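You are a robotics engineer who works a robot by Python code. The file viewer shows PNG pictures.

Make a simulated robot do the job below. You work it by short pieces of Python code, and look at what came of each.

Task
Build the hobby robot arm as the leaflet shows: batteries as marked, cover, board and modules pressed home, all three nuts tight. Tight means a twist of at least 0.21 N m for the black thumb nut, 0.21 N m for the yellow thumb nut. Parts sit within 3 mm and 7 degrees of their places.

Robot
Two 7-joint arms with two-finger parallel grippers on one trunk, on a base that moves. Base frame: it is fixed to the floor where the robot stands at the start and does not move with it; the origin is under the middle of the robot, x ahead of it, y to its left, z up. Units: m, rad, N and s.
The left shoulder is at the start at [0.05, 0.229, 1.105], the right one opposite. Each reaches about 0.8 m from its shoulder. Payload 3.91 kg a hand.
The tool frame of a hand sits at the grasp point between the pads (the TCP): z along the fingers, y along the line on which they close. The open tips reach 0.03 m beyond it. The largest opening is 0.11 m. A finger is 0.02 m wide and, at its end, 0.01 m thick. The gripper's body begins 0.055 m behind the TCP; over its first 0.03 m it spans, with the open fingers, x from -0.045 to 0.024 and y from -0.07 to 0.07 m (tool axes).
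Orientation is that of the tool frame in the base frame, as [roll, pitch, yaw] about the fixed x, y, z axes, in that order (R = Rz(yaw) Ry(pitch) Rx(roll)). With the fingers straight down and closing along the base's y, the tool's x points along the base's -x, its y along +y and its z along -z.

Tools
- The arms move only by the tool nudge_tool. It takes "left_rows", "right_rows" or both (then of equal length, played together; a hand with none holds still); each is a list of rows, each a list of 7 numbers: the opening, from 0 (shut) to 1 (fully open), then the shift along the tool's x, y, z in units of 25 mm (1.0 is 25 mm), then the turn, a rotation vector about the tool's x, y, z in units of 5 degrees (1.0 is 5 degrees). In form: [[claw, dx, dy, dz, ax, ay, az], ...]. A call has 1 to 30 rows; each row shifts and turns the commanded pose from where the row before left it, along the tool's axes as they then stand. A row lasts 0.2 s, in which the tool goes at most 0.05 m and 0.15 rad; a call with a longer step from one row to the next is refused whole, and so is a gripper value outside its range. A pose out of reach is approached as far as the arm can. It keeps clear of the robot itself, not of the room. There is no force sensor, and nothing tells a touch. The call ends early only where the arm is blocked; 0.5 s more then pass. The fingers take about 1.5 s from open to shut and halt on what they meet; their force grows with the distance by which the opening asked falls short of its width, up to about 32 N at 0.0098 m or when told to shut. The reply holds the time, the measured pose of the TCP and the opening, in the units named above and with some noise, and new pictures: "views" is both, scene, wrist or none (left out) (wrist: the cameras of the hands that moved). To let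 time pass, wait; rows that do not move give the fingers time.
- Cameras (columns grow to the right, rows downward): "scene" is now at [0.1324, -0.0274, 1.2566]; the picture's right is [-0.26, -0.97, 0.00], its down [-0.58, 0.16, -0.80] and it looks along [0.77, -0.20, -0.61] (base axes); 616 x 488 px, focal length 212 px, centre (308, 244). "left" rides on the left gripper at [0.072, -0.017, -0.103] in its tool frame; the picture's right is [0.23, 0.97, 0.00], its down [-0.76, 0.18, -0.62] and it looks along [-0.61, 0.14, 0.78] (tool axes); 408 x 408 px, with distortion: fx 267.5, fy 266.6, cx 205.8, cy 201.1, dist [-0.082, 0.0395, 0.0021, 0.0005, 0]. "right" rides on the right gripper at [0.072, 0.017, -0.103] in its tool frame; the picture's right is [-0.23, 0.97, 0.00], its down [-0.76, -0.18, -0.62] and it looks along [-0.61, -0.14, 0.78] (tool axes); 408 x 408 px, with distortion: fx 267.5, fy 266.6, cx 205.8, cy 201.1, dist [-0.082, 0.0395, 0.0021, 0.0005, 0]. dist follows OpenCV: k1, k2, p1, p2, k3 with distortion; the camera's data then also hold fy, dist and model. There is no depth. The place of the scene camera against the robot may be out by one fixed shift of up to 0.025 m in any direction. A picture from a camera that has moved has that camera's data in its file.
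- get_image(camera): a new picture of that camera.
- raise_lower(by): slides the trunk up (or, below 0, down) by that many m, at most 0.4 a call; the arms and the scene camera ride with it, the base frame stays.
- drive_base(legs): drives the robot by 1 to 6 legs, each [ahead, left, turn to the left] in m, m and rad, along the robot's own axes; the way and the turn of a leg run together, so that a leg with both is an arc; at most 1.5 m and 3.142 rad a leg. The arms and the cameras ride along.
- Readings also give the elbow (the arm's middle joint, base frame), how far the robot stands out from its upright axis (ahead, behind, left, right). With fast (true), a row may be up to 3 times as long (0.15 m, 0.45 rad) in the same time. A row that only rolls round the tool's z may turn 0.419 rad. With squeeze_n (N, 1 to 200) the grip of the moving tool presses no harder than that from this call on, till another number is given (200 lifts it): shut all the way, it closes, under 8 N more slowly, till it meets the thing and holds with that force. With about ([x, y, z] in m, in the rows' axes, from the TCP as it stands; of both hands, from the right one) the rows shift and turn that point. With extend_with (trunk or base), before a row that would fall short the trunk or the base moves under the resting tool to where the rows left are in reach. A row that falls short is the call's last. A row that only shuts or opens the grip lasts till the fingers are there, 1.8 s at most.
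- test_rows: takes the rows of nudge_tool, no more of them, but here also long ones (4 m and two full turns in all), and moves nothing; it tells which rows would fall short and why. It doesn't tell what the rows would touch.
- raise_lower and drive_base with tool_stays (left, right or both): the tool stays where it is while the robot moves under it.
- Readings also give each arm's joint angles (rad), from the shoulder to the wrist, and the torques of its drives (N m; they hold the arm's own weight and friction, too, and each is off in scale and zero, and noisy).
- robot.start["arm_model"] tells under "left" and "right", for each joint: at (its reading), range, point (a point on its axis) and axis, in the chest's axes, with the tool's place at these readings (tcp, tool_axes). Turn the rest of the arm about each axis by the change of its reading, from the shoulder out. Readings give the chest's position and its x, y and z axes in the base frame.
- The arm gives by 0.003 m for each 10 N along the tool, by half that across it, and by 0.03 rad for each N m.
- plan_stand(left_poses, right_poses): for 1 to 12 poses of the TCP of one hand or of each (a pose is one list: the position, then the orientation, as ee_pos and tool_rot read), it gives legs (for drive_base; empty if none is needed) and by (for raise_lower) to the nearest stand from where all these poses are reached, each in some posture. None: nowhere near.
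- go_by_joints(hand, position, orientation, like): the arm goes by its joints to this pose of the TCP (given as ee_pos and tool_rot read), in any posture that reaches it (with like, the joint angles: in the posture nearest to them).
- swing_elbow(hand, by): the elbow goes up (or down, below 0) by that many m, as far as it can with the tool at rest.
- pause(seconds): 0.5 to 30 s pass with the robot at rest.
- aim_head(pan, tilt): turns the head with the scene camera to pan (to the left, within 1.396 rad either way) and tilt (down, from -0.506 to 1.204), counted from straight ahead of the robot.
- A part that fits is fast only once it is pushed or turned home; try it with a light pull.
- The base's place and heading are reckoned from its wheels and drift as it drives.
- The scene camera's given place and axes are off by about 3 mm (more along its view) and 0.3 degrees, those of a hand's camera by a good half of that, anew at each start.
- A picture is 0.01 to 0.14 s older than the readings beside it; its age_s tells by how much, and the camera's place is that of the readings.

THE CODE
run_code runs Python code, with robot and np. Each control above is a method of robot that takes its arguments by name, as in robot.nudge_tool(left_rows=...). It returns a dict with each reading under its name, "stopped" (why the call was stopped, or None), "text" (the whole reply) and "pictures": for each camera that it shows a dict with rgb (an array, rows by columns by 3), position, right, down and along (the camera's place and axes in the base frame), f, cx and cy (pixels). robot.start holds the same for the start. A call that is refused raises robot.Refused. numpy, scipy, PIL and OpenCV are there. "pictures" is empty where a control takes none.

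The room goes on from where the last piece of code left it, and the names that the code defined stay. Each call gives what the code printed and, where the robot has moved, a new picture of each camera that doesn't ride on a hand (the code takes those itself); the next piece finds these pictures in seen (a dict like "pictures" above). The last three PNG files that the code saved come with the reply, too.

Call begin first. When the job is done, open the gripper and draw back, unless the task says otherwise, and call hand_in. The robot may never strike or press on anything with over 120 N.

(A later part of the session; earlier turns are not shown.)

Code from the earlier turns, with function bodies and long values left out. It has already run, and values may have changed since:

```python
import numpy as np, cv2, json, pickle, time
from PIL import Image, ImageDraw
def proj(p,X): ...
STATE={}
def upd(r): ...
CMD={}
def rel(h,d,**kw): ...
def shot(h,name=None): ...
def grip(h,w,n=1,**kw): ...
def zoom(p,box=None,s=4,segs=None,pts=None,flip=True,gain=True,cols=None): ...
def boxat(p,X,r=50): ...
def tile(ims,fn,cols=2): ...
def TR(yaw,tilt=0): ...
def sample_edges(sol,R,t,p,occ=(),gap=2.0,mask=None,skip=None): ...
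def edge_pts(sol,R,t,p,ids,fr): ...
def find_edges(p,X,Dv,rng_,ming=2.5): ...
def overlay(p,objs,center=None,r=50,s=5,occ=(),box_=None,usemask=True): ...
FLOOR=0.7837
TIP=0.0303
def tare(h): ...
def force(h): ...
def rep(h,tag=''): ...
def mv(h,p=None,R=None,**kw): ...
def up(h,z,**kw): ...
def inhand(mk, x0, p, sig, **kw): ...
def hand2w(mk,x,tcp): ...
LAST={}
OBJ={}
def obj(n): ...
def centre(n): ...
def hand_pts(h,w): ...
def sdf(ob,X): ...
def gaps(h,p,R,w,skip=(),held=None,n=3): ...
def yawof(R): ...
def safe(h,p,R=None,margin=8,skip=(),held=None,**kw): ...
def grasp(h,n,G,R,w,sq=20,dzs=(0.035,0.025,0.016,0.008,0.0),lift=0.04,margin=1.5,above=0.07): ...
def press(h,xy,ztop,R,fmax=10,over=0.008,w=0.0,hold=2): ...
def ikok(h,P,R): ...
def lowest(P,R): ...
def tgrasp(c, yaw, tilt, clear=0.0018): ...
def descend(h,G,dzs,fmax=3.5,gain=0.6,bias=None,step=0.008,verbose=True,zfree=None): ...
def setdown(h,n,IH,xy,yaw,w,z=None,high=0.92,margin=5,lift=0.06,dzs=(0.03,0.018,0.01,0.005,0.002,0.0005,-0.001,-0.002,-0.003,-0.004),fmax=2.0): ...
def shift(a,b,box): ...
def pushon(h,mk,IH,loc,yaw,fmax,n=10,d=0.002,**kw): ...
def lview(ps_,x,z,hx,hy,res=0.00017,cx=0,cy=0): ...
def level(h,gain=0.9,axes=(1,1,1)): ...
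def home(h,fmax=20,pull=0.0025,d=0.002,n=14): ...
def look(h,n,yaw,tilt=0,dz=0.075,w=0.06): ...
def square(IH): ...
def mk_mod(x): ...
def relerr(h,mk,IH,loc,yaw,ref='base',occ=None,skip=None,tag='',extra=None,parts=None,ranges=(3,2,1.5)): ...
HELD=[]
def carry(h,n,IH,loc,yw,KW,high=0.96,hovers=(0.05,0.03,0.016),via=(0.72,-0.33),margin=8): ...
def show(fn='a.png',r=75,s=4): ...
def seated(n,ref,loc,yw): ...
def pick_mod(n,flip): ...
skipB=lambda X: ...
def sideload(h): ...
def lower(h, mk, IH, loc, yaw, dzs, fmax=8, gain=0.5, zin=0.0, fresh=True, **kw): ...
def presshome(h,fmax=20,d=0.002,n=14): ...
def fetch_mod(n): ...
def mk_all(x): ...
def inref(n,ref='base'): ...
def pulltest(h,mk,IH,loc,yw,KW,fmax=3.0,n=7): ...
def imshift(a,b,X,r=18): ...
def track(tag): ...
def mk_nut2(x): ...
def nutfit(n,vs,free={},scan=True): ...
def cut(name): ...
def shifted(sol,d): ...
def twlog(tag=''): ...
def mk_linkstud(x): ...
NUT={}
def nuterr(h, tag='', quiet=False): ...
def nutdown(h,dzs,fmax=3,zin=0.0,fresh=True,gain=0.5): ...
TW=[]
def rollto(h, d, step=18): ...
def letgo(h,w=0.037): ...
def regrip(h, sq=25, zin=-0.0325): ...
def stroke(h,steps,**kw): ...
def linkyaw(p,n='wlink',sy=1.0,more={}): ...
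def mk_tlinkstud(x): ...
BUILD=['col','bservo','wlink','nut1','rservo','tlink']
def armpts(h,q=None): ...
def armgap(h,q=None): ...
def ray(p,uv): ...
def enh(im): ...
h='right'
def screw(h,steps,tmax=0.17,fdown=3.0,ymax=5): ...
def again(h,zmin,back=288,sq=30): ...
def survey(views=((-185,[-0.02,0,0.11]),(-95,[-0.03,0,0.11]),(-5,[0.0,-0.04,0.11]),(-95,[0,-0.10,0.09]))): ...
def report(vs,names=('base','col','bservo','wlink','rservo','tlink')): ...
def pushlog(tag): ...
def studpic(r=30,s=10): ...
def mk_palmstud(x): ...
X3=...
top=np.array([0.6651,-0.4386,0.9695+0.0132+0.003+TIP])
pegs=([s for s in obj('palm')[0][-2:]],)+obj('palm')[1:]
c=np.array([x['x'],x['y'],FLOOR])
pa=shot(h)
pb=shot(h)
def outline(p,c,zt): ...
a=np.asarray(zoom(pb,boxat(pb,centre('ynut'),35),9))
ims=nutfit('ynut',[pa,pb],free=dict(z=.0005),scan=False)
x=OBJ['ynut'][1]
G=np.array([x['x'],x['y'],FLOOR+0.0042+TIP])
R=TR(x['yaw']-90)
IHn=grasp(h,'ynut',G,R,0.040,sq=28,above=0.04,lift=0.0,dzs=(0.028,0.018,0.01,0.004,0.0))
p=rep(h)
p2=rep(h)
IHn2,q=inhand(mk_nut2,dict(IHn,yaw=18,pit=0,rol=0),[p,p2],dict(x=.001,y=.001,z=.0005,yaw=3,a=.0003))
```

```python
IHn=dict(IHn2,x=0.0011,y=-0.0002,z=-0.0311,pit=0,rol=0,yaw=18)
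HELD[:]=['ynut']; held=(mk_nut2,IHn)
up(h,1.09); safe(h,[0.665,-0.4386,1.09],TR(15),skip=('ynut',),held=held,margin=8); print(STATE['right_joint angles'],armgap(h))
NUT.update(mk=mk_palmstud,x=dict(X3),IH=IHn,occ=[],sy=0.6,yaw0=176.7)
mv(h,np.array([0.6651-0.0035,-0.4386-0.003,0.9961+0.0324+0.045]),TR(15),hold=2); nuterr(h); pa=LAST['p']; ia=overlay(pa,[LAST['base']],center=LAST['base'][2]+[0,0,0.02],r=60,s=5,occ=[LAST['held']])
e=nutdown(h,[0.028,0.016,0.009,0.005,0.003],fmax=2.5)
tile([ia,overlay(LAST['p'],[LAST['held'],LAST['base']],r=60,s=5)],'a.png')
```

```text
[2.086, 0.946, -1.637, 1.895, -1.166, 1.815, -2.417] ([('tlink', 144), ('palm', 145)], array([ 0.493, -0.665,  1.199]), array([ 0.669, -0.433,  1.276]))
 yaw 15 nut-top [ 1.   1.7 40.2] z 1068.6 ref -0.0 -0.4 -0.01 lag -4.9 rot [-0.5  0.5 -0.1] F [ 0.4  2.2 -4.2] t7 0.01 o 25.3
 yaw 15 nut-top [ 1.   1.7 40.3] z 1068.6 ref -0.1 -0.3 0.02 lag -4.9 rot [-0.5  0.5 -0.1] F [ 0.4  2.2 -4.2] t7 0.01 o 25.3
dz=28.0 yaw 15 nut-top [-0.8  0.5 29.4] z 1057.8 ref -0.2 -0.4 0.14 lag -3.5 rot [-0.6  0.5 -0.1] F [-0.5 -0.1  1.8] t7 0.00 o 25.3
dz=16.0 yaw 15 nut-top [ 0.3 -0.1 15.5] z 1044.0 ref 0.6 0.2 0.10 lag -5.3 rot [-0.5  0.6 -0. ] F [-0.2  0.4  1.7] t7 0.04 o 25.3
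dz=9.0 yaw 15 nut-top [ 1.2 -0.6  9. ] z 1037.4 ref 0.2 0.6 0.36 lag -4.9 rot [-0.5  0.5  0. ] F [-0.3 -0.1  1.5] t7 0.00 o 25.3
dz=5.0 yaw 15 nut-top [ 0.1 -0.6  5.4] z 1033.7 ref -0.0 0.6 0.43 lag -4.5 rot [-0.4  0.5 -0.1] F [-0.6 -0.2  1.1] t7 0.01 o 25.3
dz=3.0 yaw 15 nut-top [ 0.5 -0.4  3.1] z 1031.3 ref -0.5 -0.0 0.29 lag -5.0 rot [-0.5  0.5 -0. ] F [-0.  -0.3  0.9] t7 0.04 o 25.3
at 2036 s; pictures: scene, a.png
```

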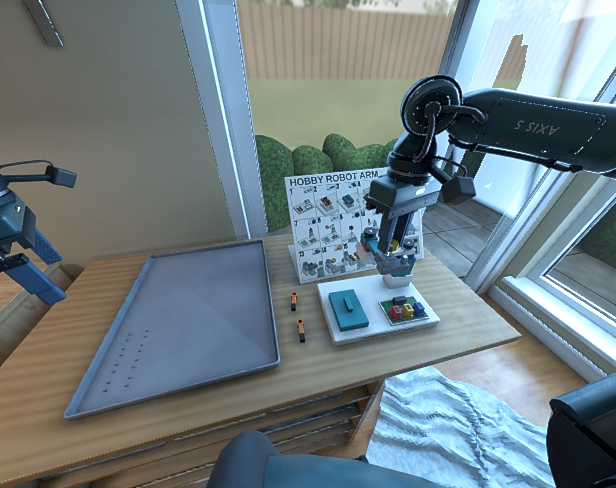

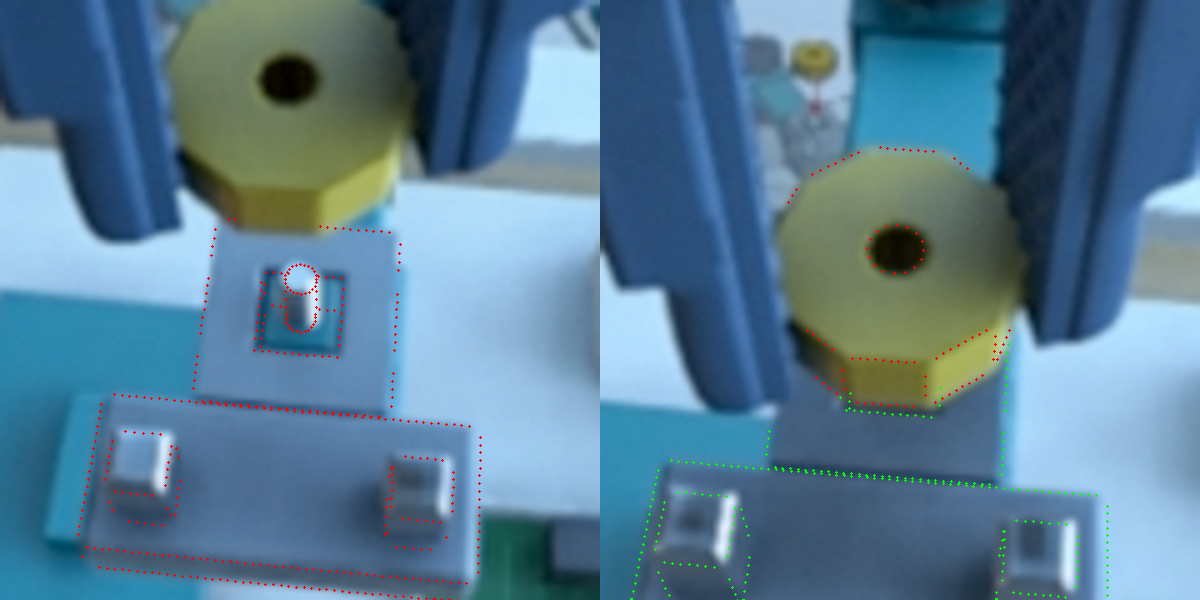

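```python
NUT['x']['sx']-=0.0004
e=nutdown(h,[0.0015,0.0,-0.0015,-0.003,-0.0045,-0.006,-0.0075,-0.009,-0.0105,-0.012,-0.0135],fmax=1.5,fresh=False,zin=0.0005)
show(r=60,s=5)
```

```text
yaw 15 nut-top [ 0.1 -0.4  3.1] z 1031.3 ref -0.5 -0.1 0.31 lag -5.0 rot [-0.5  0.5 -0. ] F [-0.  -0.3  0.9] t7 0.04 o 25.3
dz=1.5 yaw 15 nut-top [-1.3 -0.5  1.4] z 1029.7 ref 0.0 0.3 0.27 lag -5.1 rot [-0.5  0.4 -0.1] F [-0.   0.1  2. ] t7 -0.03 o 25.3
dz=0.0 yaw 15 nut-top [-0.1 -0.5  0.4] z 1028.6 ref -0.5 0.6 0.34 lag -4.6 rot [-0.5  0.5 -0.1] F [-0.4  0.3  0.6] t7 -0.03 o 25.3
dz=-1.5 yaw 15 nut-top [ 0.7 -0.1 -1.2] z 1026.9 ref -0.5 0.4 0.38 lag -4.8 rot [-0.5  0.5 -0.1] F [-0.5 -0.1  0.7] t7 -0.03 o 25.3
dz=-3.0 yaw 15 nut-top [ 0.4  0.  -3.2] z 1025.0 ref 0.3 -0.0 0.50 lag -5.2 rot [-0.6  0.4 -0. ] F [-0.7  0.2  1.2] t7 0.03 o 25.3
dz=-4.5 yaw 15 nut-top [ 0.7 -0.1 -5.1] z 1022.9 ref -0.4 -0.0 0.41 lag -5.8 rot [-0.5  0.5 -0.1] F [-0.5 -0.4  1.7] t7 0.03 o 25.3
dz=-6.0 yaw 15 nut-top [ 0.4  0.1 -5.8] z 1022.5 ref 0.1 0.1 0.44 lag -4.8 rot [-0.5  0.5 -0.1] F [-0.6 -0.   0.8] t7 0.02 o 25.3
dz=-7.5 yaw 15 nut-top [ 0.9  0.  -7.5] z 1020.7 ref -0.5 -0.1 0.40 lag -5.1 rot [-0.5  0.4 -0.1] F [-0.5  0.4  1.3] t7 -0.02 o 25.3
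dz=-9.0 yaw 15 nut-top [ 0.9  0.2 -8.2] z 1020.2 ref 0.5 -0.4 -0.63 lag -4.1 rot [-0.8  0.2 -0.1] F [-1.6  0.8  0.3] t7 0.07 o 25.2
dz=-10.5 yaw 15 nut-top [ 1.   0.2 -8.7] z 1019.4 ref -1.0 -0.4 -0.61 lag -3.3 rot [-0.7 -0.2 -0. ] F [-2.   1.5 -2.2] t7 0.09 o 25.2
at 2041 s; pictures: scene, a.png
```

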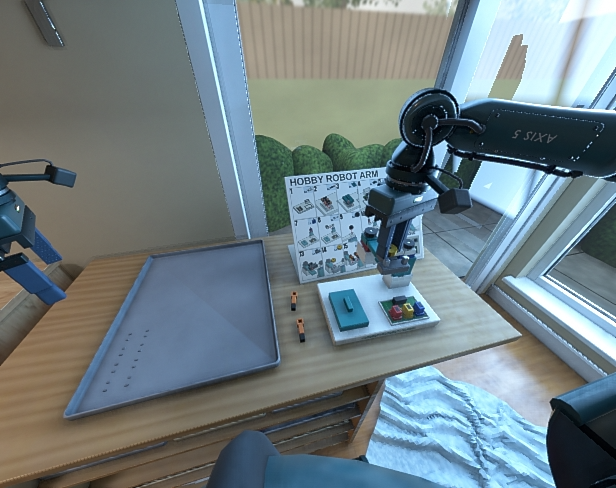

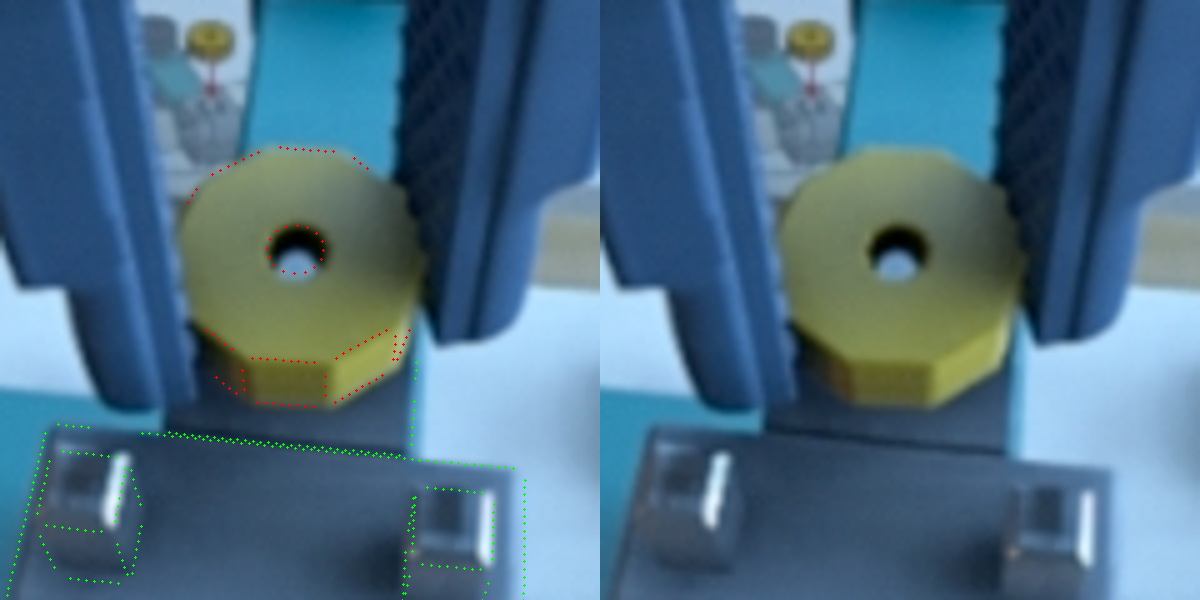

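```python
TW[:]=[]
r=screw(h,[8]*9,tmax=0.17,fdown=1.2,ymax=4); ia=overlay(LAST['p'],[LAST['held'],LAST['base']],r=80,s=4)
if r: r=screw(h,[12]*8,tmax=0.17,fdown=1.2,ymax=4)
tile([ia,overlay(LAST['p'],[LAST['held'],LAST['base']],r=80,s=4)],'a.png')
```

```text
cw 8 yaw 7 nut-top [ 0.9  0.1 -8.4] z 1019.8 ref -0.6 -0.4 -0.81 lag -3.1 rot [-0.6  0.1  0.1] F [-1.4 -0.2 -0.3] t7 0.06 o 25.2
cw 8 yaw -1 nut-top [ 1.  -0.1 -8.9] z 1019.1 ref -0.6 -0.2 -0.48 lag -3.6 rot [-0.6  0.1  0. ] F [-0.   0.9 -0.2] t7 0.03 o 25.2
cw 8 yaw -9 nut-top [ 1.  -0.1 -9. ] z 1019.2 ref -0.2 0.1 -0.33 lag -3.4 rot [-0.4  0.2  0.1] F [-1.3  0.3 -1.4] t7 0.04 o 25.2
cw 8 yaw -17 nut-top [ 1.  -0.2 -9.4] z 1018.7 ref -0.4 0.5 -0.11 lag -3.9 rot [-0.6  0.2  0.2] F [-0.4  0.   0.2] t7 0.02 o 25.2
cw 8 yaw -25 nut-top [ 0.7 -0.4 -9.5] z 1018.7 ref -0.2 1.6 0.20 lag -3.7 rot [-0.4  0.2 -0.1] F [ 0.   0.2 -0.6] t7 0.07 o 25.2
cw 8 yaw -33 nut-top [ 0.5 -0.4 -9.2] z 1019.0 ref -0.1 0.3 0.32 lag -3.3 rot [-0.4  0.2  0. ] F [-0.2 -0.2 -0.7] t7 0.08 o 25.2
cw 8 yaw -41 nut-top [  0.8  -0.7 -10.1] z 1018.3 ref 0.5 0.3 -0.15 lag -3.9 rot [-0.3  0.2 -0.2] F [-0.3 -0.5 -0.3] t7 0.10 o 25.2
cw 8 yaw -49 nut-top [  0.8  -1.  -10.8] z 1017.6 ref 0.7 1.6 0.15 lag -4.5 rot [-0.3 -0.   0.1] F [-0.5 -0.4 -0.3] t7 0.01 o 25.2
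cw 8 yaw -57 nut-top [ -0.2  -0.9 -10.6] z 1017.7 ref 0.6 0.4 0.34 lag -4.3 rot [-0.3  0.2 -0.2] F [-1.2 -1.1 -1.2] t7 0.13 o 25.2
cw 12 yaw -69 nut-top [  0.2  -0.7 -10.2] z 1018.3 ref 0.4 0.6 -0.20 lag -3.7 rot [-0.2  0.  -0. ] F [-1.  -0.7 -1. ] t7 -0.01 o 25.2
cw 12 yaw -81 nut-top [ -0.2  -0.6 -10.4] z 1018.1 ref 0.3 -0.6 0.18 lag -3.8 rot [-0.1 -0.1 -0. ] F [-1.1 -1.  -1.9] t7 0.03 o 25.2
cw 12 yaw -93 nut-top [-0.4  0.  -8.5] z 1020.0 ref 0.8 -0.3 0.11 lag -2.1 rot [-0.3 -0.  -0. ] F [-1.5 -0.2 -2.5] t7 0.09 o 25.2
cw 12 yaw -105 nut-top [ -0.5  -0.5 -10.3] z 1018.2 ref 1.7 0.7 0.26 lag -4.0 rot [-0.5 -0.2  0.1] F [-1.4 -0.9 -2. ] t7 0.07 o 25.2
cw 12 yaw -117 nut-top [-0.7  0.  -9.2] z 1019.1 ref 0.4 0.6 -0.32 lag -3.3 rot [-0.5 -0.4  0.1] F [-2.5  0.  -1.2] t7 0.07 o 25.2
cw 12 yaw -129 nut-top [-0.3  0.1 -8.6] z 1019.9 ref -0.2 0.3 -0.44 lag -2.5 rot [-0.1 -0.2  0.2] F [-2.   0.2 -1.7] t7 0.07 o 25.2
cw 12 yaw -141 nut-top [-0.3  0.2 -8.6] z 1019.9 ref -0.0 0.2 -0.42 lag -2.6 rot [-0.3 -0.2 -0.2] F [-1.2 -0.2 -4. ] t7 0.06 o 25.2
cw 12 yaw -153 nut-top [-0.5  0.1 -9.2] z 1019.3 ref 0.2 0.3 -0.36 lag -3.6 rot [-0.4 -0.5 -0.1] F [-0.7  0.3 -1.8] t7 0.06 o 25.2
at 2055 s; pictures: scene, a.png
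```

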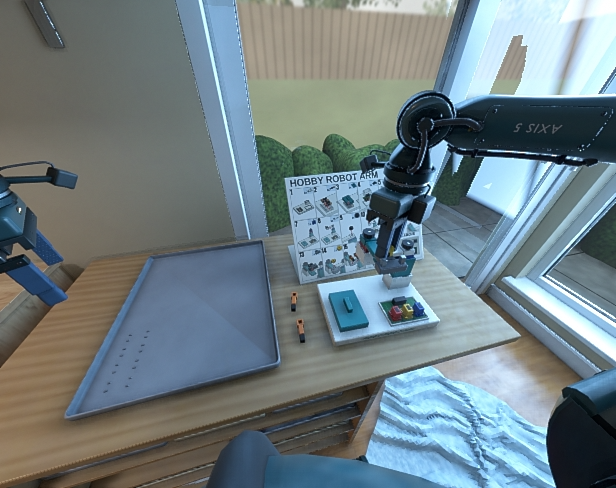

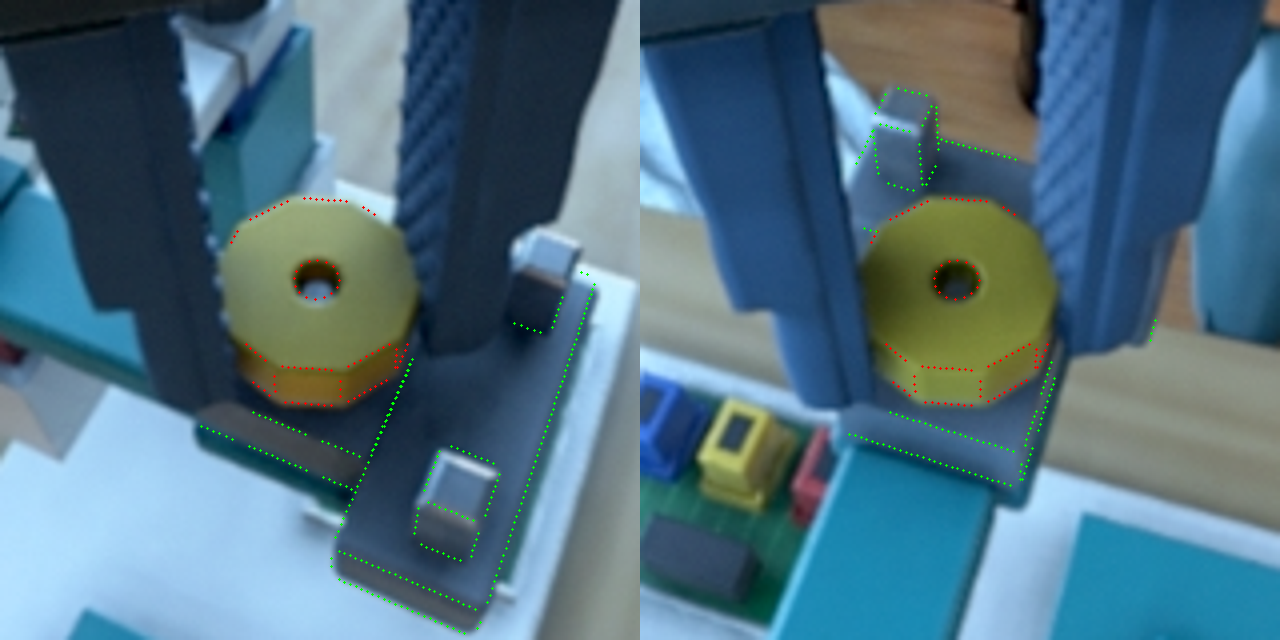

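```python
open('lib27.py','w').write('''
def again3(h,zt,back=288,sq=30):
    import io,contextlib
    yw=yawof(CMD[h][1]); off=(yw-NUT['x']['yaw'])%180
    assert abs(off-90)<5 or min(off,180-off)<21, off
    with contextlib.redirect_stdout(io.StringIO()):
        F=force(h); rel(h,[0,0,np.clip(-F[2]/2200,0,0.002)],quiet=True,hold=1); grip(h,0.035,2)
        rel(h,[0,0,0.020],quiet=True,hold=2,step=0.01); z=shot(h)['tcp'][0][2]
        assert z-TIP>0.9973+0.003, z
        rollto(h,back); p=shot(h); off=(yawof(CMD[h][1])-NUT['x']['yaw'])%180
        assert abs(off-90)<5 or min(off,180-off)<21, off
        G=np.array([NUT['x']['x'],NUT['x']['y'],zt]); b=CMD[h][0]-p['tcp'][0]; b=np.clip(b,-0.006,0.006)
        for dz in(0.012,0.005,0.0):
            mv(h,G+b+[0,0,dz],step=0.008,hold=1); e=shot(h)['tcp'][0]-G-[0,0,dz]; b=b-0.5*e*(np.abs(e)>0.0005)
        z=shot(h)['tcp'][0][2]; NUT['IH']=dict(NUT['IH'],z=NUT['zn']-z); tare(h); regrip(h,sq=sq)
    nuterr(h,'regripped'); print('in hand x',round(NUT['IH']['x']*1000,1))
'''); exec(open('lib27.py').read())
r=stroke(h,[12]*10,fdown=1.2,ymax=4); REFIM=[LAST['p']]; print(yawof(CMD[h][1]),NUT['x']['yaw'],STATE['right_joint angles'])
NUT['zn']=0.9961-0.0100+0.0013
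if r:
    again3(h,1.0195); REFIM.append(LAST['p']); r=stroke(h,[16]*18,fdown=1.5,ymax=4); REFIM.append(LAST['p'])
tile([zoom(p,boxat(p,hand2w(mk_nut2,NUT['IH'],p['tcp'])[2],70),4) for p in REFIM],'a.png',3)
```

```text
z [1019.2 1019.6 1019.6 1019.5 1019.6 1019.5 1020.1 1020.1 1019.6 1019.9]
t7 [ 0.07  0.08  0.04 -0.12 -0.01  0.08  0.    0.07  0.05  0.08]
link yaw [175.6 175.4 175.4 175.3 175.6 175.4 175.5 175.8 175.8 176.1]
cw 12 yaw 87 nut-top [-0.3  0.6 -8.6] z 1019.9 ref -0.0 -0.7 0.27 lag -3.5 rot [-0.  -0.2 -0. ] F [-1.3 -1.1 -1.5] t7 0.08 o 25.2
87.00000000000001 175.98127343759907 [2.32, 0.946, -2.119, 2.007, -1.161, 1.484, 2.545]
regripped yaw 15 nut-top [  1.1  -0.4 -10. ] z 1019.9 ref -0.1 0.2 0.39 lag -4.6 rot [-0.3  0.3 -0.1] F [-0.3 -1.   0.4] t7 0.00 o 26.8
in hand x 0.9
z [1019.6 1020.4 1020.  1018.5 1018.4 1019.4 1019.8 1020.1 1018.9 1019.4 1020.  1019.5 1019.6 1021.  1019.9 1019.7 1020.1 1019.8]
t7 [ 0.03  0.03 -0.04  0.02  0.04  0.05  0.09  0.04  0.06  0.07  0.04  0.03  0.07  0.    0.    0.06  0.01  0.06]
link yaw [176.1 176.4 176.6 176.5 175.9 175.8 175.6 175.4 175.5 175.1 175.  174.8 174.7 174.6 174.7 174.8 174.9 175.1]
cw 16 yaw 87 nut-top [ -0.1   0.9 -10.3] z 1019.8 ref 0.4 -0.6 0.27 lag -4.6 rot [-0.2  0.1 -0.1] F [ 0.2 -1.2  0.1] t7 0.06 o 26.7
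at 2090 s; pictures: scene, a.png
```

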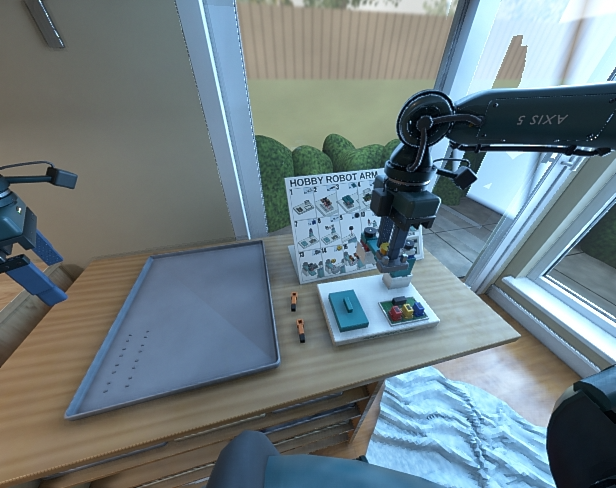

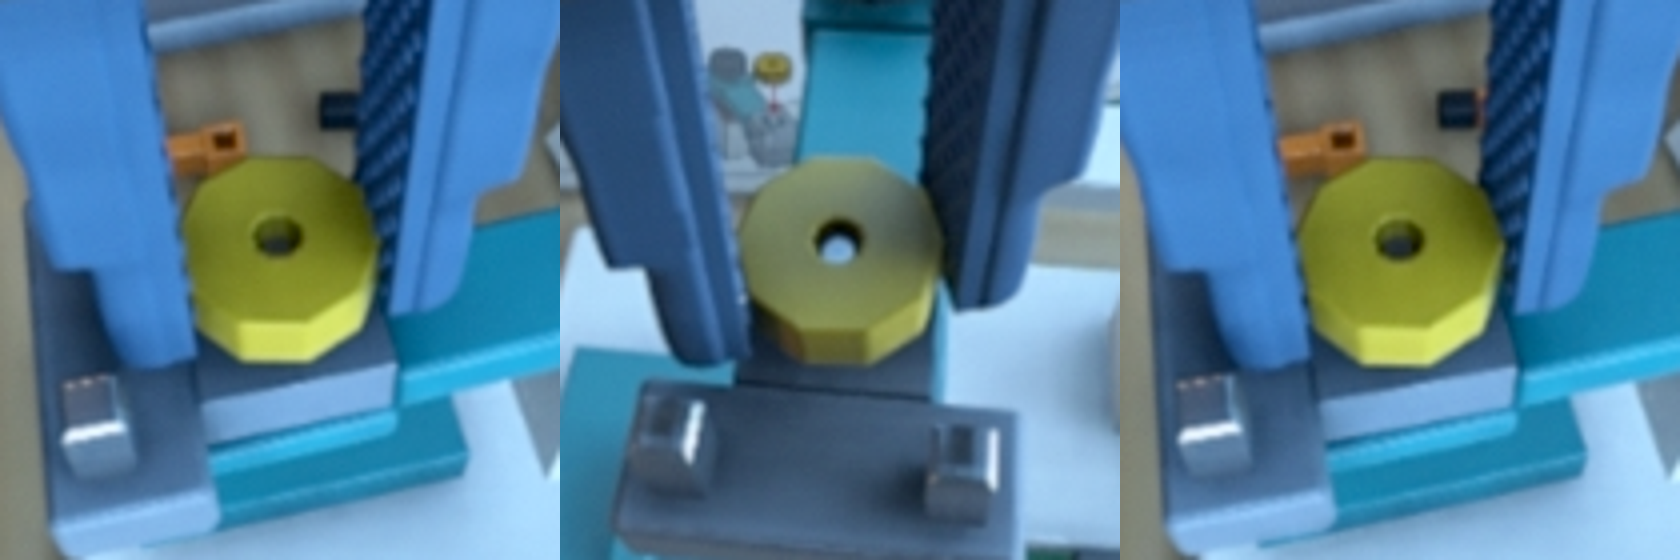

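```python
REFIM=[]
for k,zt in enumerate((1.0187,1.0180)):
    NUT['zn']-=0.00064
    again3(h,zt); REFIM.append(LAST['p']); r=stroke(h,[16]*18,fdown=1.5,ymax=4); REFIM.append(LAST['p'])
    if not r: break
tile([zoom(p,boxat(p,hand2w(mk_nut2,NUT['IH'],p['tcp'])[2],45),5) for p in REFIM],'a.png',4)
```

```text
regripped yaw 15 nut-top [  1.2   0.3 -10.8] z 1019.1 ref -0.4 0.2 0.52 lag -4.8 rot [-0.1  0.3  0.2] F [-0.3 -0.1  0.7] t7 0.00 o 26.0
in hand x -0.2
z [1018.5 1018.2 1017.5 1018.  1017.8 1018.  1017.6 1017.6 1018.  1018.1 1018.  1018.5 1018.6 1018.3 1018.4 1018.5 1019.  1018.8]
t7 [ 0.    0.03  0.06  0.07  0.04  0.06  0.02  0.02 -0.02  0.04 -0.04  0.05  0.04  0.08 -0.02  0.07  0.08  0.04]
link yaw [175.7 175.5 175.6 175.7 175.2 175.1 174.8 174.5 174.3 174.  174.2 173.8 173.7 174.  174.4 174.5 174.7 174.7]
cw 16 yaw 87 nut-top [ -0.1   0.1 -11.2] z 1018.8 ref -0.4 -0.3 0.09 lag -4.7 rot [-0.4 -0.2  0.5] F [-0.3 -1.1 -2. ] t7 0.04 o 25.1
regripped yaw 15 nut-top [  0.6  -2.7 -10.7] z 1018.7 ref -0.7 1.2 0.90 lag -4.2 rot [-0.4  0.4  0.2] F [ 0.  -0.4  1.2] t7 0.00 o 26.9
in hand x 0.1
z [1018.9 1018.3 1017.1 1017.1 1017.5 1018.3 1016.7 1016.5 1017.3 1017.3 1016.6 1016.3 1017.1 1017.7 1017.  1016.8 1016.6 1016.8]
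t7 [0.05 0.02 0.09 0.05 0.07 0.08 0.   0.04 0.03 0.06 0.02 0.05 0.01 0.01 0.08 0.07 0.   0.03]
link yaw [175.3 175.7 175.8 176.1 175.3 175.3 175.4 175.3 175.  174.9 175.1 174.7 174.8 174.7 174.8 174.9 175.3 175.5]
cw 16 yaw 87 nut-top [  0.7   1.7 -12.7] z 1016.8 ref -0.4 -0.1 0.32 lag -4.2 rot [-0.2 -0.2  0.6] F [ 0.6 -0.6 -1.4] t7 0.03 o 26.8
at 2143 s; pictures: scene, a.png
```

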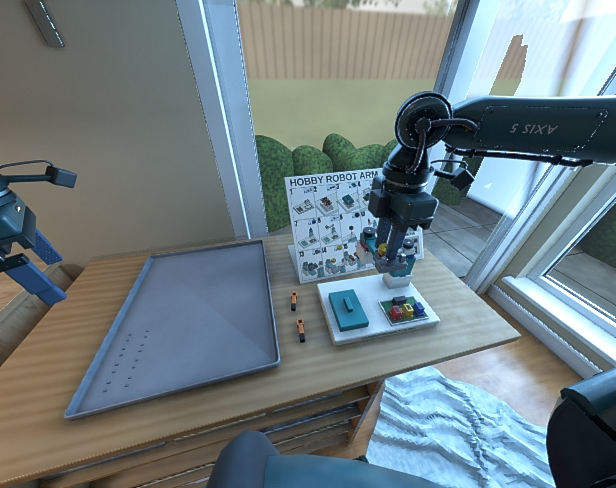

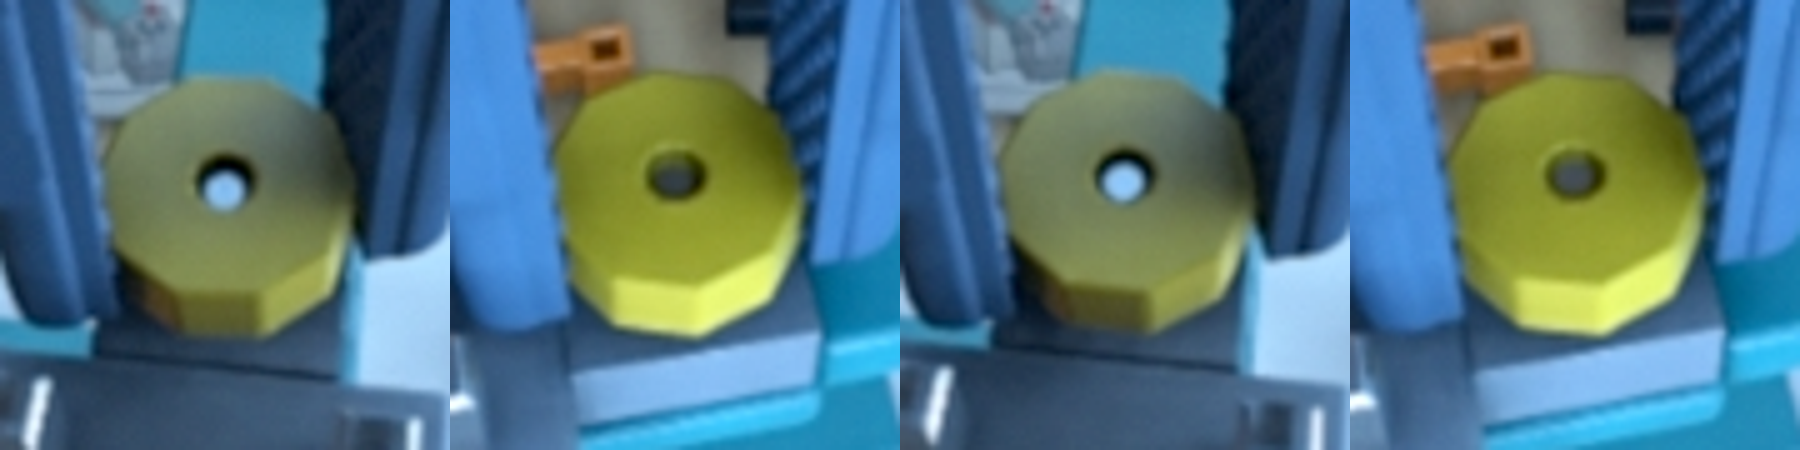

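```python
def flatyaw(p):
    best_=None
    for y0 in (6,12,18,24,30):
        I,q=inhand(mk_nut2,dict(NUT['IH'],yaw=y0),p,dict(x=.001,y=.001,yaw=4),verbose=False,ranges=(2.5,1.5))
        sol,R,t=mk_nut2(I); ids,fr=sample_edges(sol,R,t,q); X,Dv=edge_pts(sol,R,t,q,ids,fr); uv,nr,w=find_edges(q,X,Dv,1.5); sc=(w*np.exp(-(((proj(q,X)-uv)*nr).sum(1)/0.4)**2)).sum()
        if best_ is None or sc>best_[0]: best_=(sc,I['yaw'])
    return best_[1]
dy=flatyaw(LAST['p'])-19; print('skew',dy); dy=float(np.clip(dy,-8,0))
NUT['zn']-=0.00064; again3(h,1.0176,back=288+dy); print('in hand yaw',flatyaw(LAST['p'])); REFIM=[LAST['p']]
n_=24; r=stroke(h,[(288+dy)/n_]*n_,fdown=1.2,ymax=6,tmax=0.30); REFIM.append(LAST['p']); print('in hand yaw',flatyaw(LAST['p']))
tile([zoom(p,boxat(p,hand2w(mk_nut2,NUT['IH'],p['tcp'])[2],70),4) for p in REFIM],'a.png',2)
```

```text
skew -2.373248927360919
regripped yaw 13 nut-top [ -0.1  -0.1 -11.9] z 1017.7 ref -0.9 -0.2 -0.20 lag -4.5 rot [-0.5  0.2  0.5] F [0.3 0.4 0.6] t7 -0.04 o 26.8
in hand x 0.9
in hand yaw 18.561135578130436
z [1018.  1017.9 1017.2 1017.2 1016.9 1017.7 1017.7 1017.4 1017.8 1018.9 1018.2 1018.4 1018.2 1017.6 1017.7 1017.9 1017.7 1017.2 1017.1 1018.  1017.7 1018.5
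 1017.4 1017.9]
t7 [-0.05  0.08  0.06  0.02  0.06  0.03 -0.03 -0.05  0.04  0.03 -0.05  0.08 -0.01  0.02  0.06  0.06  0.06  0.07  0.11  0.1   0.13  0.19  0.16  0.26]
link yaw [175.8 175.8 176.1 176.3 176.3 175.4 175.3 175.5 175.7 175.5 175.6 175.4 175.3 175.1 174.9 174.7 174.5 174.6 174.8 174.7 174.4 174.4 174.3 174.1]
cw 11.901114628026628 yaw 87 nut-top [ -0.1   0.8 -12. ] z 1017.9 ref 0.3 0.6 -0.28 lag -3.9 rot [-0.5  0.   0.8] F [-0.7 -1.8 -2.1] t7 0.26 o 26.7
in hand yaw 14.868046801414135
at 2171 s; pictures: scene, a.png
```

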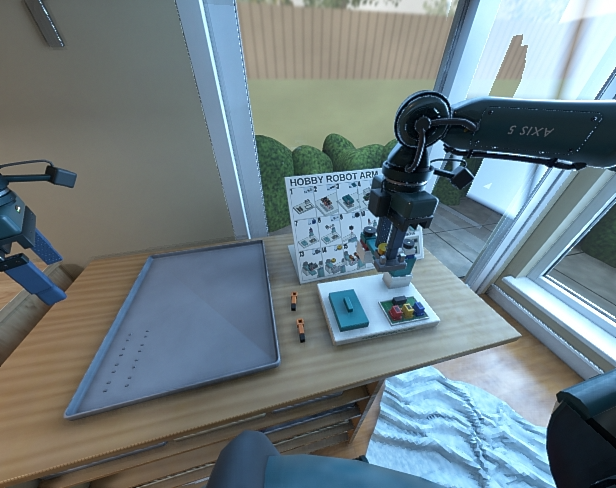

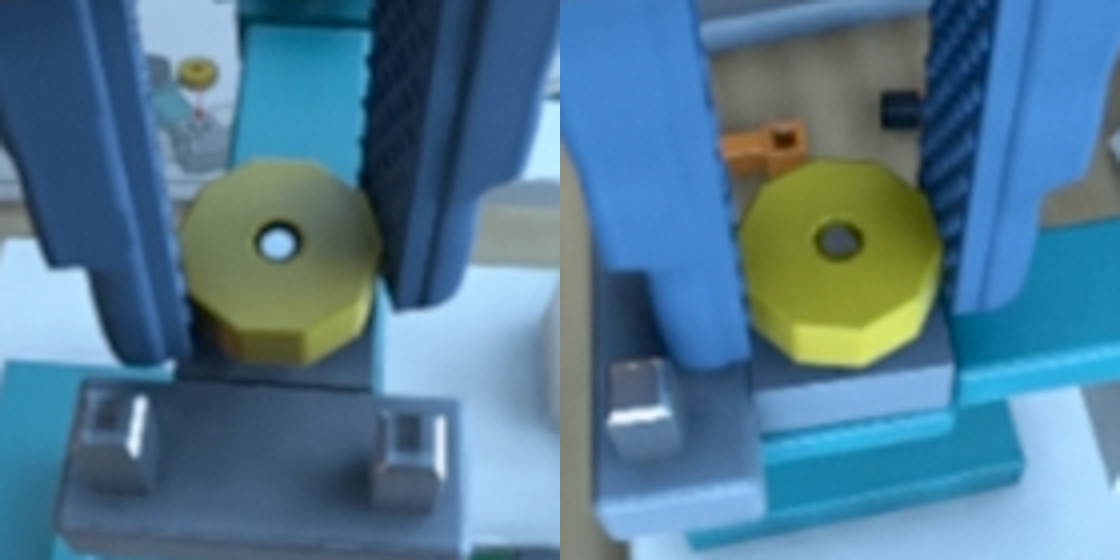

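```python
NUT['zn']-=0.0005; again3(h,1.0174,back=105,sq=32); print('in hand yaw',flatyaw(LAST['p']))
r=screw(h,[3,3,4,4,4,4,4,4,4,4,4,4],tmax=0.40,fdown=0.8,ymax=7); print('in hand yaw',flatyaw(LAST['p']),NUT['x']['yaw'])
show(r=70,s=4)
```

```text
regripped yaw -168 nut-top [ -4.   -0.6 -11.8] z 1017.9 ref -0.1 -0.9 0.23 lag -3.5 rot [-0.3  0.2  0.7] F [ 0.4 -0.4  0.2] t7 0.00 o 24.8
in hand x 0.8
in hand yaw 19.996454047577853
cw 3 yaw -171 nut-top [ -2.2  -0.4 -11.7] z 1018.1 ref -1.0 0.1 -0.00 lag -3.2 rot [-0.2  0.1  1.1] F [-0.8 -1.9  0.2] t7 0.19 o 24.8
cw 3 yaw -174 nut-top [ -2.2   0.1 -12.2] z 1017.6 ref -0.9 0.4 -0.01 lag -3.5 rot [-0.2  0.2  0.9] F [-1.1 -3.2 -1.3] t7 0.25 o 24.8
cw 4 yaw -178 nut-top [ -2.3   0.5 -12.6] z 1017.1 ref -0.4 -0.2 0.04 lag -4.0 rot [-0.2  0.1  1. ] F [-0.8 -1.6  0.6] t7 0.14 o 24.8
cw 4 yaw 178 nut-top [ -2.1   0.6 -12. ] z 1017.8 ref -0.8 -0.9 -0.01 lag -3.2 rot [-0.2  0.2  0.9] F [-1.8 -3.3  0.4] t7 0.28 o 24.8
cw 4 yaw 174 nut-top [ -2.5   0.4 -12.9] z 1016.9 ref -1.1 0.2 -0.39 lag -3.9 rot [0. 0. 1.] F [-0.2 -2.6 -0.6] t7 0.24 o 24.8
cw 4 yaw 170 nut-top [ -2.2   1.2 -12.6] z 1017.3 ref -0.2 0.5 0.02 lag -3.5 rot [-0.3  0.3  1. ] F [-1.4 -2.4 -2.4] t7 0.23 o 24.8
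cw 4 yaw 166 nut-top [ -2.2   1.9 -12.7] z 1017.0 ref -0.0 0.7 -0.01 lag -4.0 rot [-0.   0.1  0.9] F [-0.5 -1.5  0. ] t7 0.21 o 24.8
cw 4 yaw 162 nut-top [ -2.4   0.8 -12.6] z 1017.3 ref -0.4 0.3 -0.11 lag -3.6 rot [ 0.1 -0.1  0.8] F [-0.1 -3.4 -1.8] t7 0.30 o 24.8
cw 4 yaw 158 nut-top [ -1.5   0.9 -12.9] z 1016.7 ref -0.1 0.7 -0.49 lag -4.3 rot [-0.1  0.1  1.2] F [-1.5 -2.7 -0.5] t7 0.31 o 24.8
cw 4 yaw 154 nut-top [ -2.4   0.9 -13.1] z 1016.8 ref 0.4 1.1 -0.58 lag -4.1 rot [ 0.  -0.1  0.8] F [-0.7 -2.4 -1.4] t7 0.34 o 25.2
cw 4 yaw 150 nut-top [ -2.2   0.8 -12.1] z 1017.8 ref 0.3 0.8 -0.40 lag -3.3 rot [-0.   0.3  1.3] F [-1.6 -3.7 -0.2] t7 0.33 o 25.2
cw 4 yaw 146 nut-top [ -2.7   1.1 -13.1] z 1016.7 ref 0.4 -0.2 -0.22 lag -4.3 rot [-0.  -0.1  1.2] F [-1.8 -4.1 -0.4] t7 0.38 o 25.2
in hand yaw 23.812275733635538 172.63670793674962
at 2186 s; pictures: scene, a.png
```

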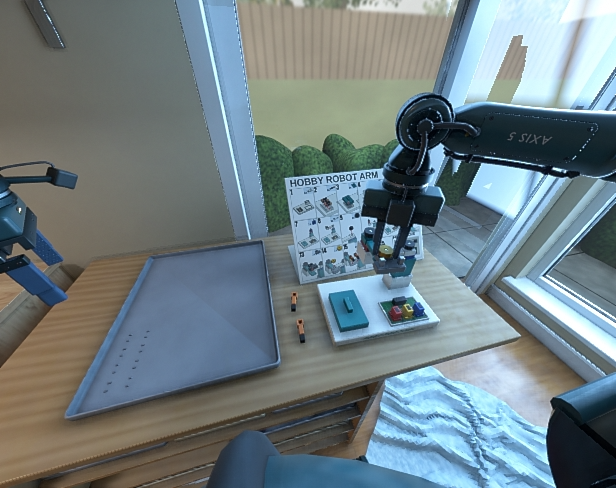

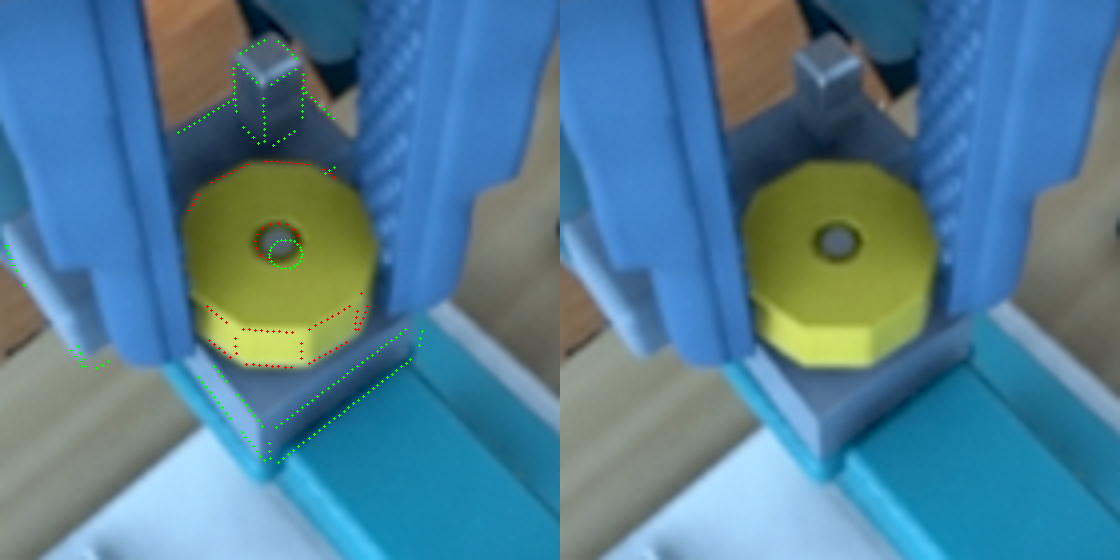

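```python
grip(h,0.032,2); up(h,CMD[h][0][2]+0.05,step=0.008); HELD[:]=[]; grip(h,0.08)
OBJ['palm'][1].update(yaw=172.6,x=NUT['x']['x']-0.002,y=NUT['x']['y']+0.001)
OBJ['ynut']=(mk_nut2,dict(OBJ['ynut'][1],x=NUT['x']['x']-0.002,y=NUT['x']['y']+0.001,z=0.984,yaw=146+22,pit=0,rol=0)); BUILD.append('ynut')
vs=survey(views=((-185,[-0.05,0,0.12]),(-95,[-0.06,0,0.12]),(-5,[-0.04,0.0,0.12]),(-5,[0,-0.05,0.11]),(-95,[0,-0.08,0.10])))
out=report(vs,('base','wlink','tlink','palm')); tile(out['palm'][:3]+out['tlink'][:3],'a.png',3)
```

```text
base 5 fit n=2116 med|r|=0.41 px  x=694.00(0.20), y=-462.91(0.19), yaw=-3.67(0.05)
wlink 5 fit n=896 med|r|=0.27 px  x=733.16(0.21), y=-549.07(0.23), yaw=84.34(0.10), z=915.64(0.32), pit=0.96(0.23), rol=1.32(0.36)
tlink 5 fit n=748 med|r|=0.36 px  x=742.04(0.20), y=-442.89(0.23), yaw=174.60(0.13), z=963.65(0.37), pit=3.20(0.36), rol=-0.34(0.61)
palm 5 fit n=647 med|r|=0.30 px  x=667.01(0.24), y=-435.48(0.22), yaw=172.11(0.18), z=969.75(0.32), pit=-0.51(0.36), rol=1.01(0.34)
at 2203 s; pictures: scene, a.png
```

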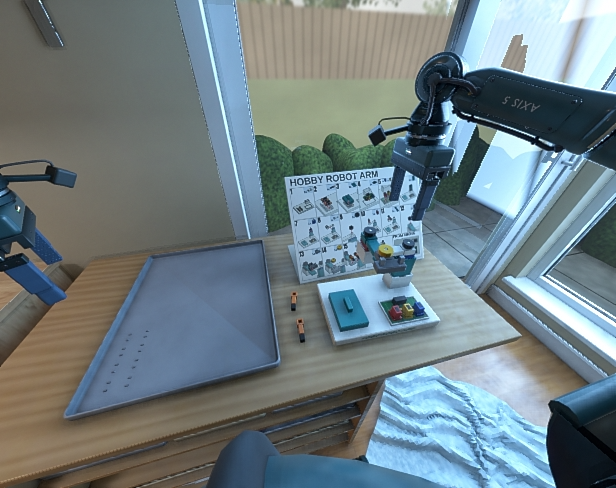

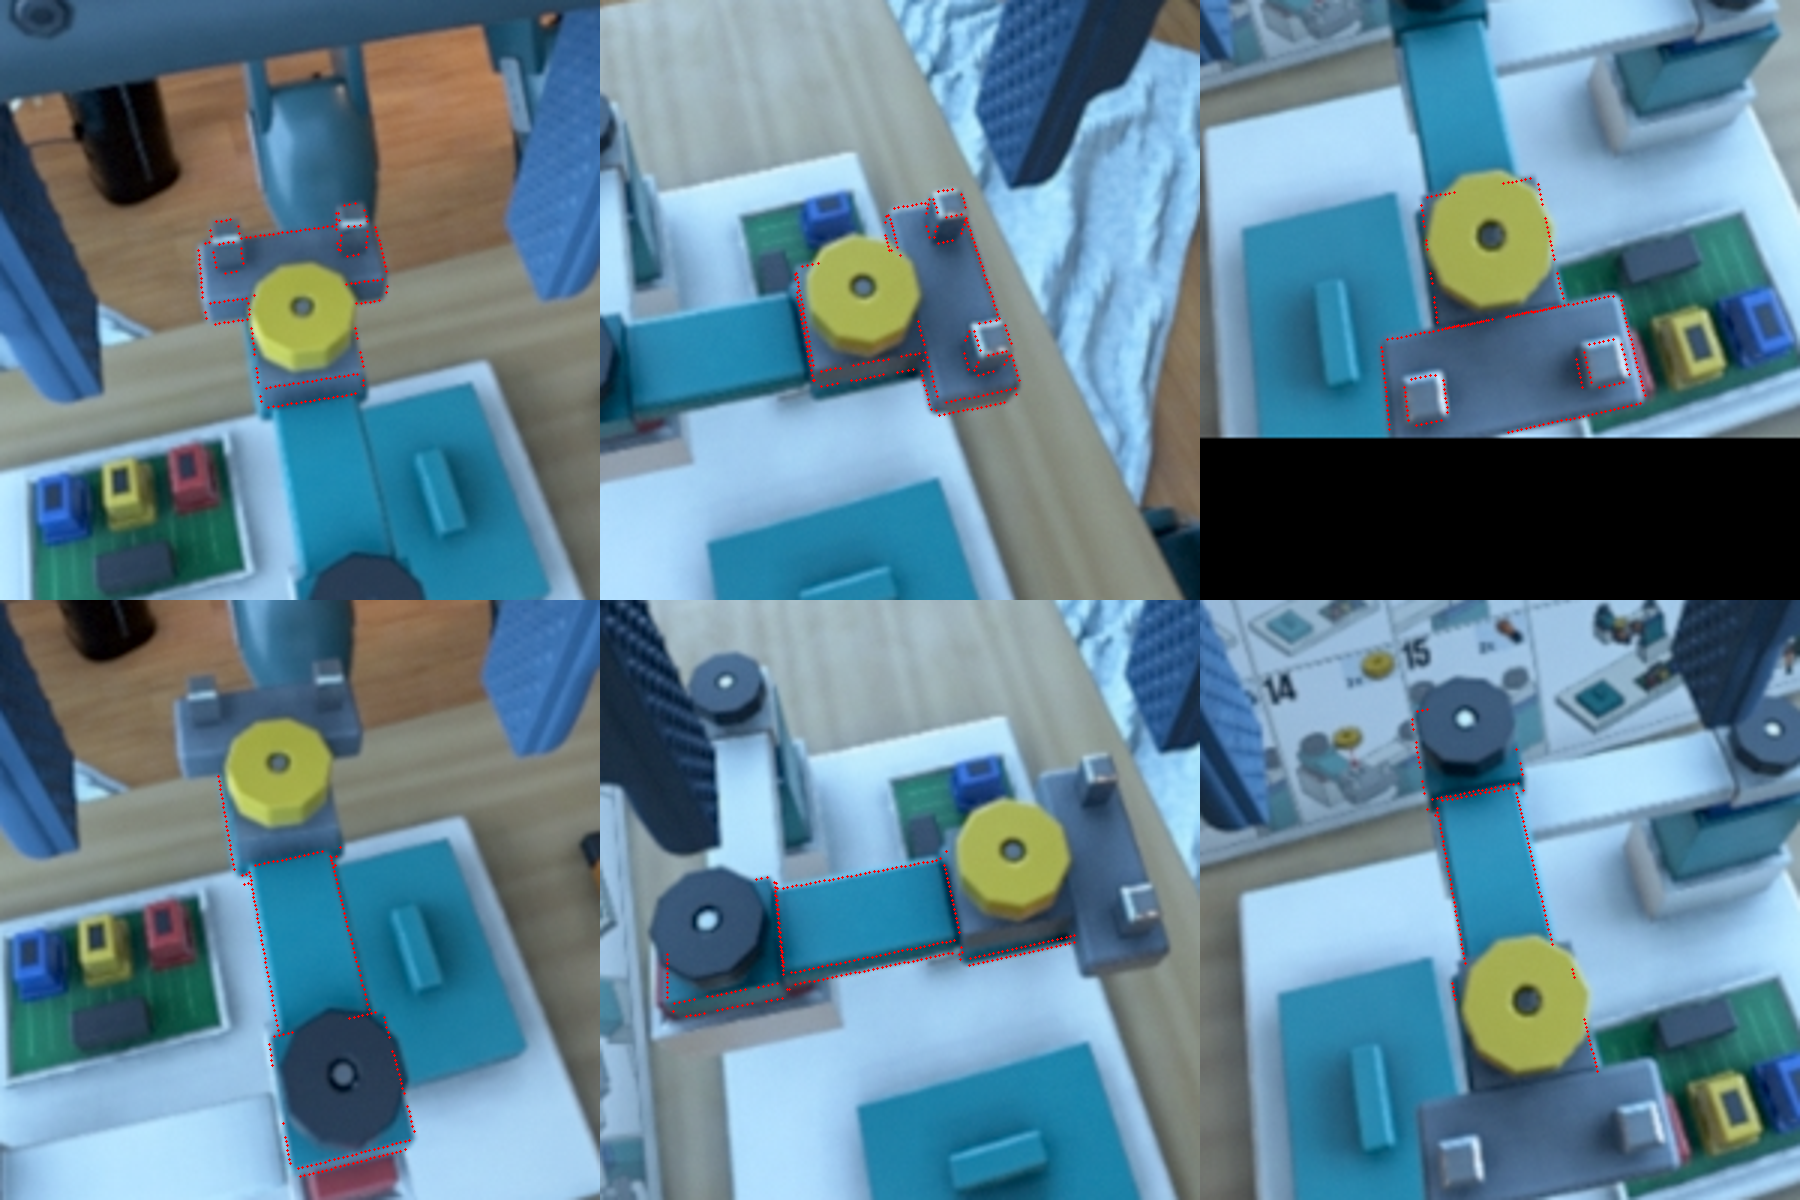

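```python
OBJ['tlink'][1].update(pit=0.2,rol=-0.4); OBJ['palm'][1].update(pit=0,rol=0.3); OBJ['wlink'][1].update(yaw=85.1,rol=0.3)
OBJ['nut2'][1].update(x=0.7421,y=-0.443); OBJ['rservo'][1].update(x=0.742,y=-0.443,yaw=175); OBJ['ynut'][1].update(x=0.667,y=-0.4355)
grip(h,0.040); c=np.array([0.7335,-0.5496,0.9305]); up(h,1.08)
safe(h,c+[0,0,0.11],TR(-159)); mv(h,c+[0,0,0.095],hold=3); pa=shot(h); mv(h,c+[0,0,0.07],hold=3); pb=shot(h); print(armgap(h))
OBJ['nut1'][1].update(x=c[0],y=c[1]); ims=nutfit('nut1',[pa,pb],free=dict(z=.0007),scan=True)
print('model yaw when let go',(-159+20)%36,'now',OBJ['nut1'][1]['yaw']%36)
tile(ims,'a.png')
```

```text
([('nut2', 92), ('rservo', 97)], array([ 0.478, -0.689,  1.155]), array([ 0.74 , -0.544,  1.185]))
fit n=154 med|r|=0.30 px  x=731.01(0.38), y=-548.79(0.30), yaw=6.88(1.63), z=930.76(0.57)
model yaw when let go 5 now 6.877201663397362
at 2209 s; pictures: scene, a.png
```

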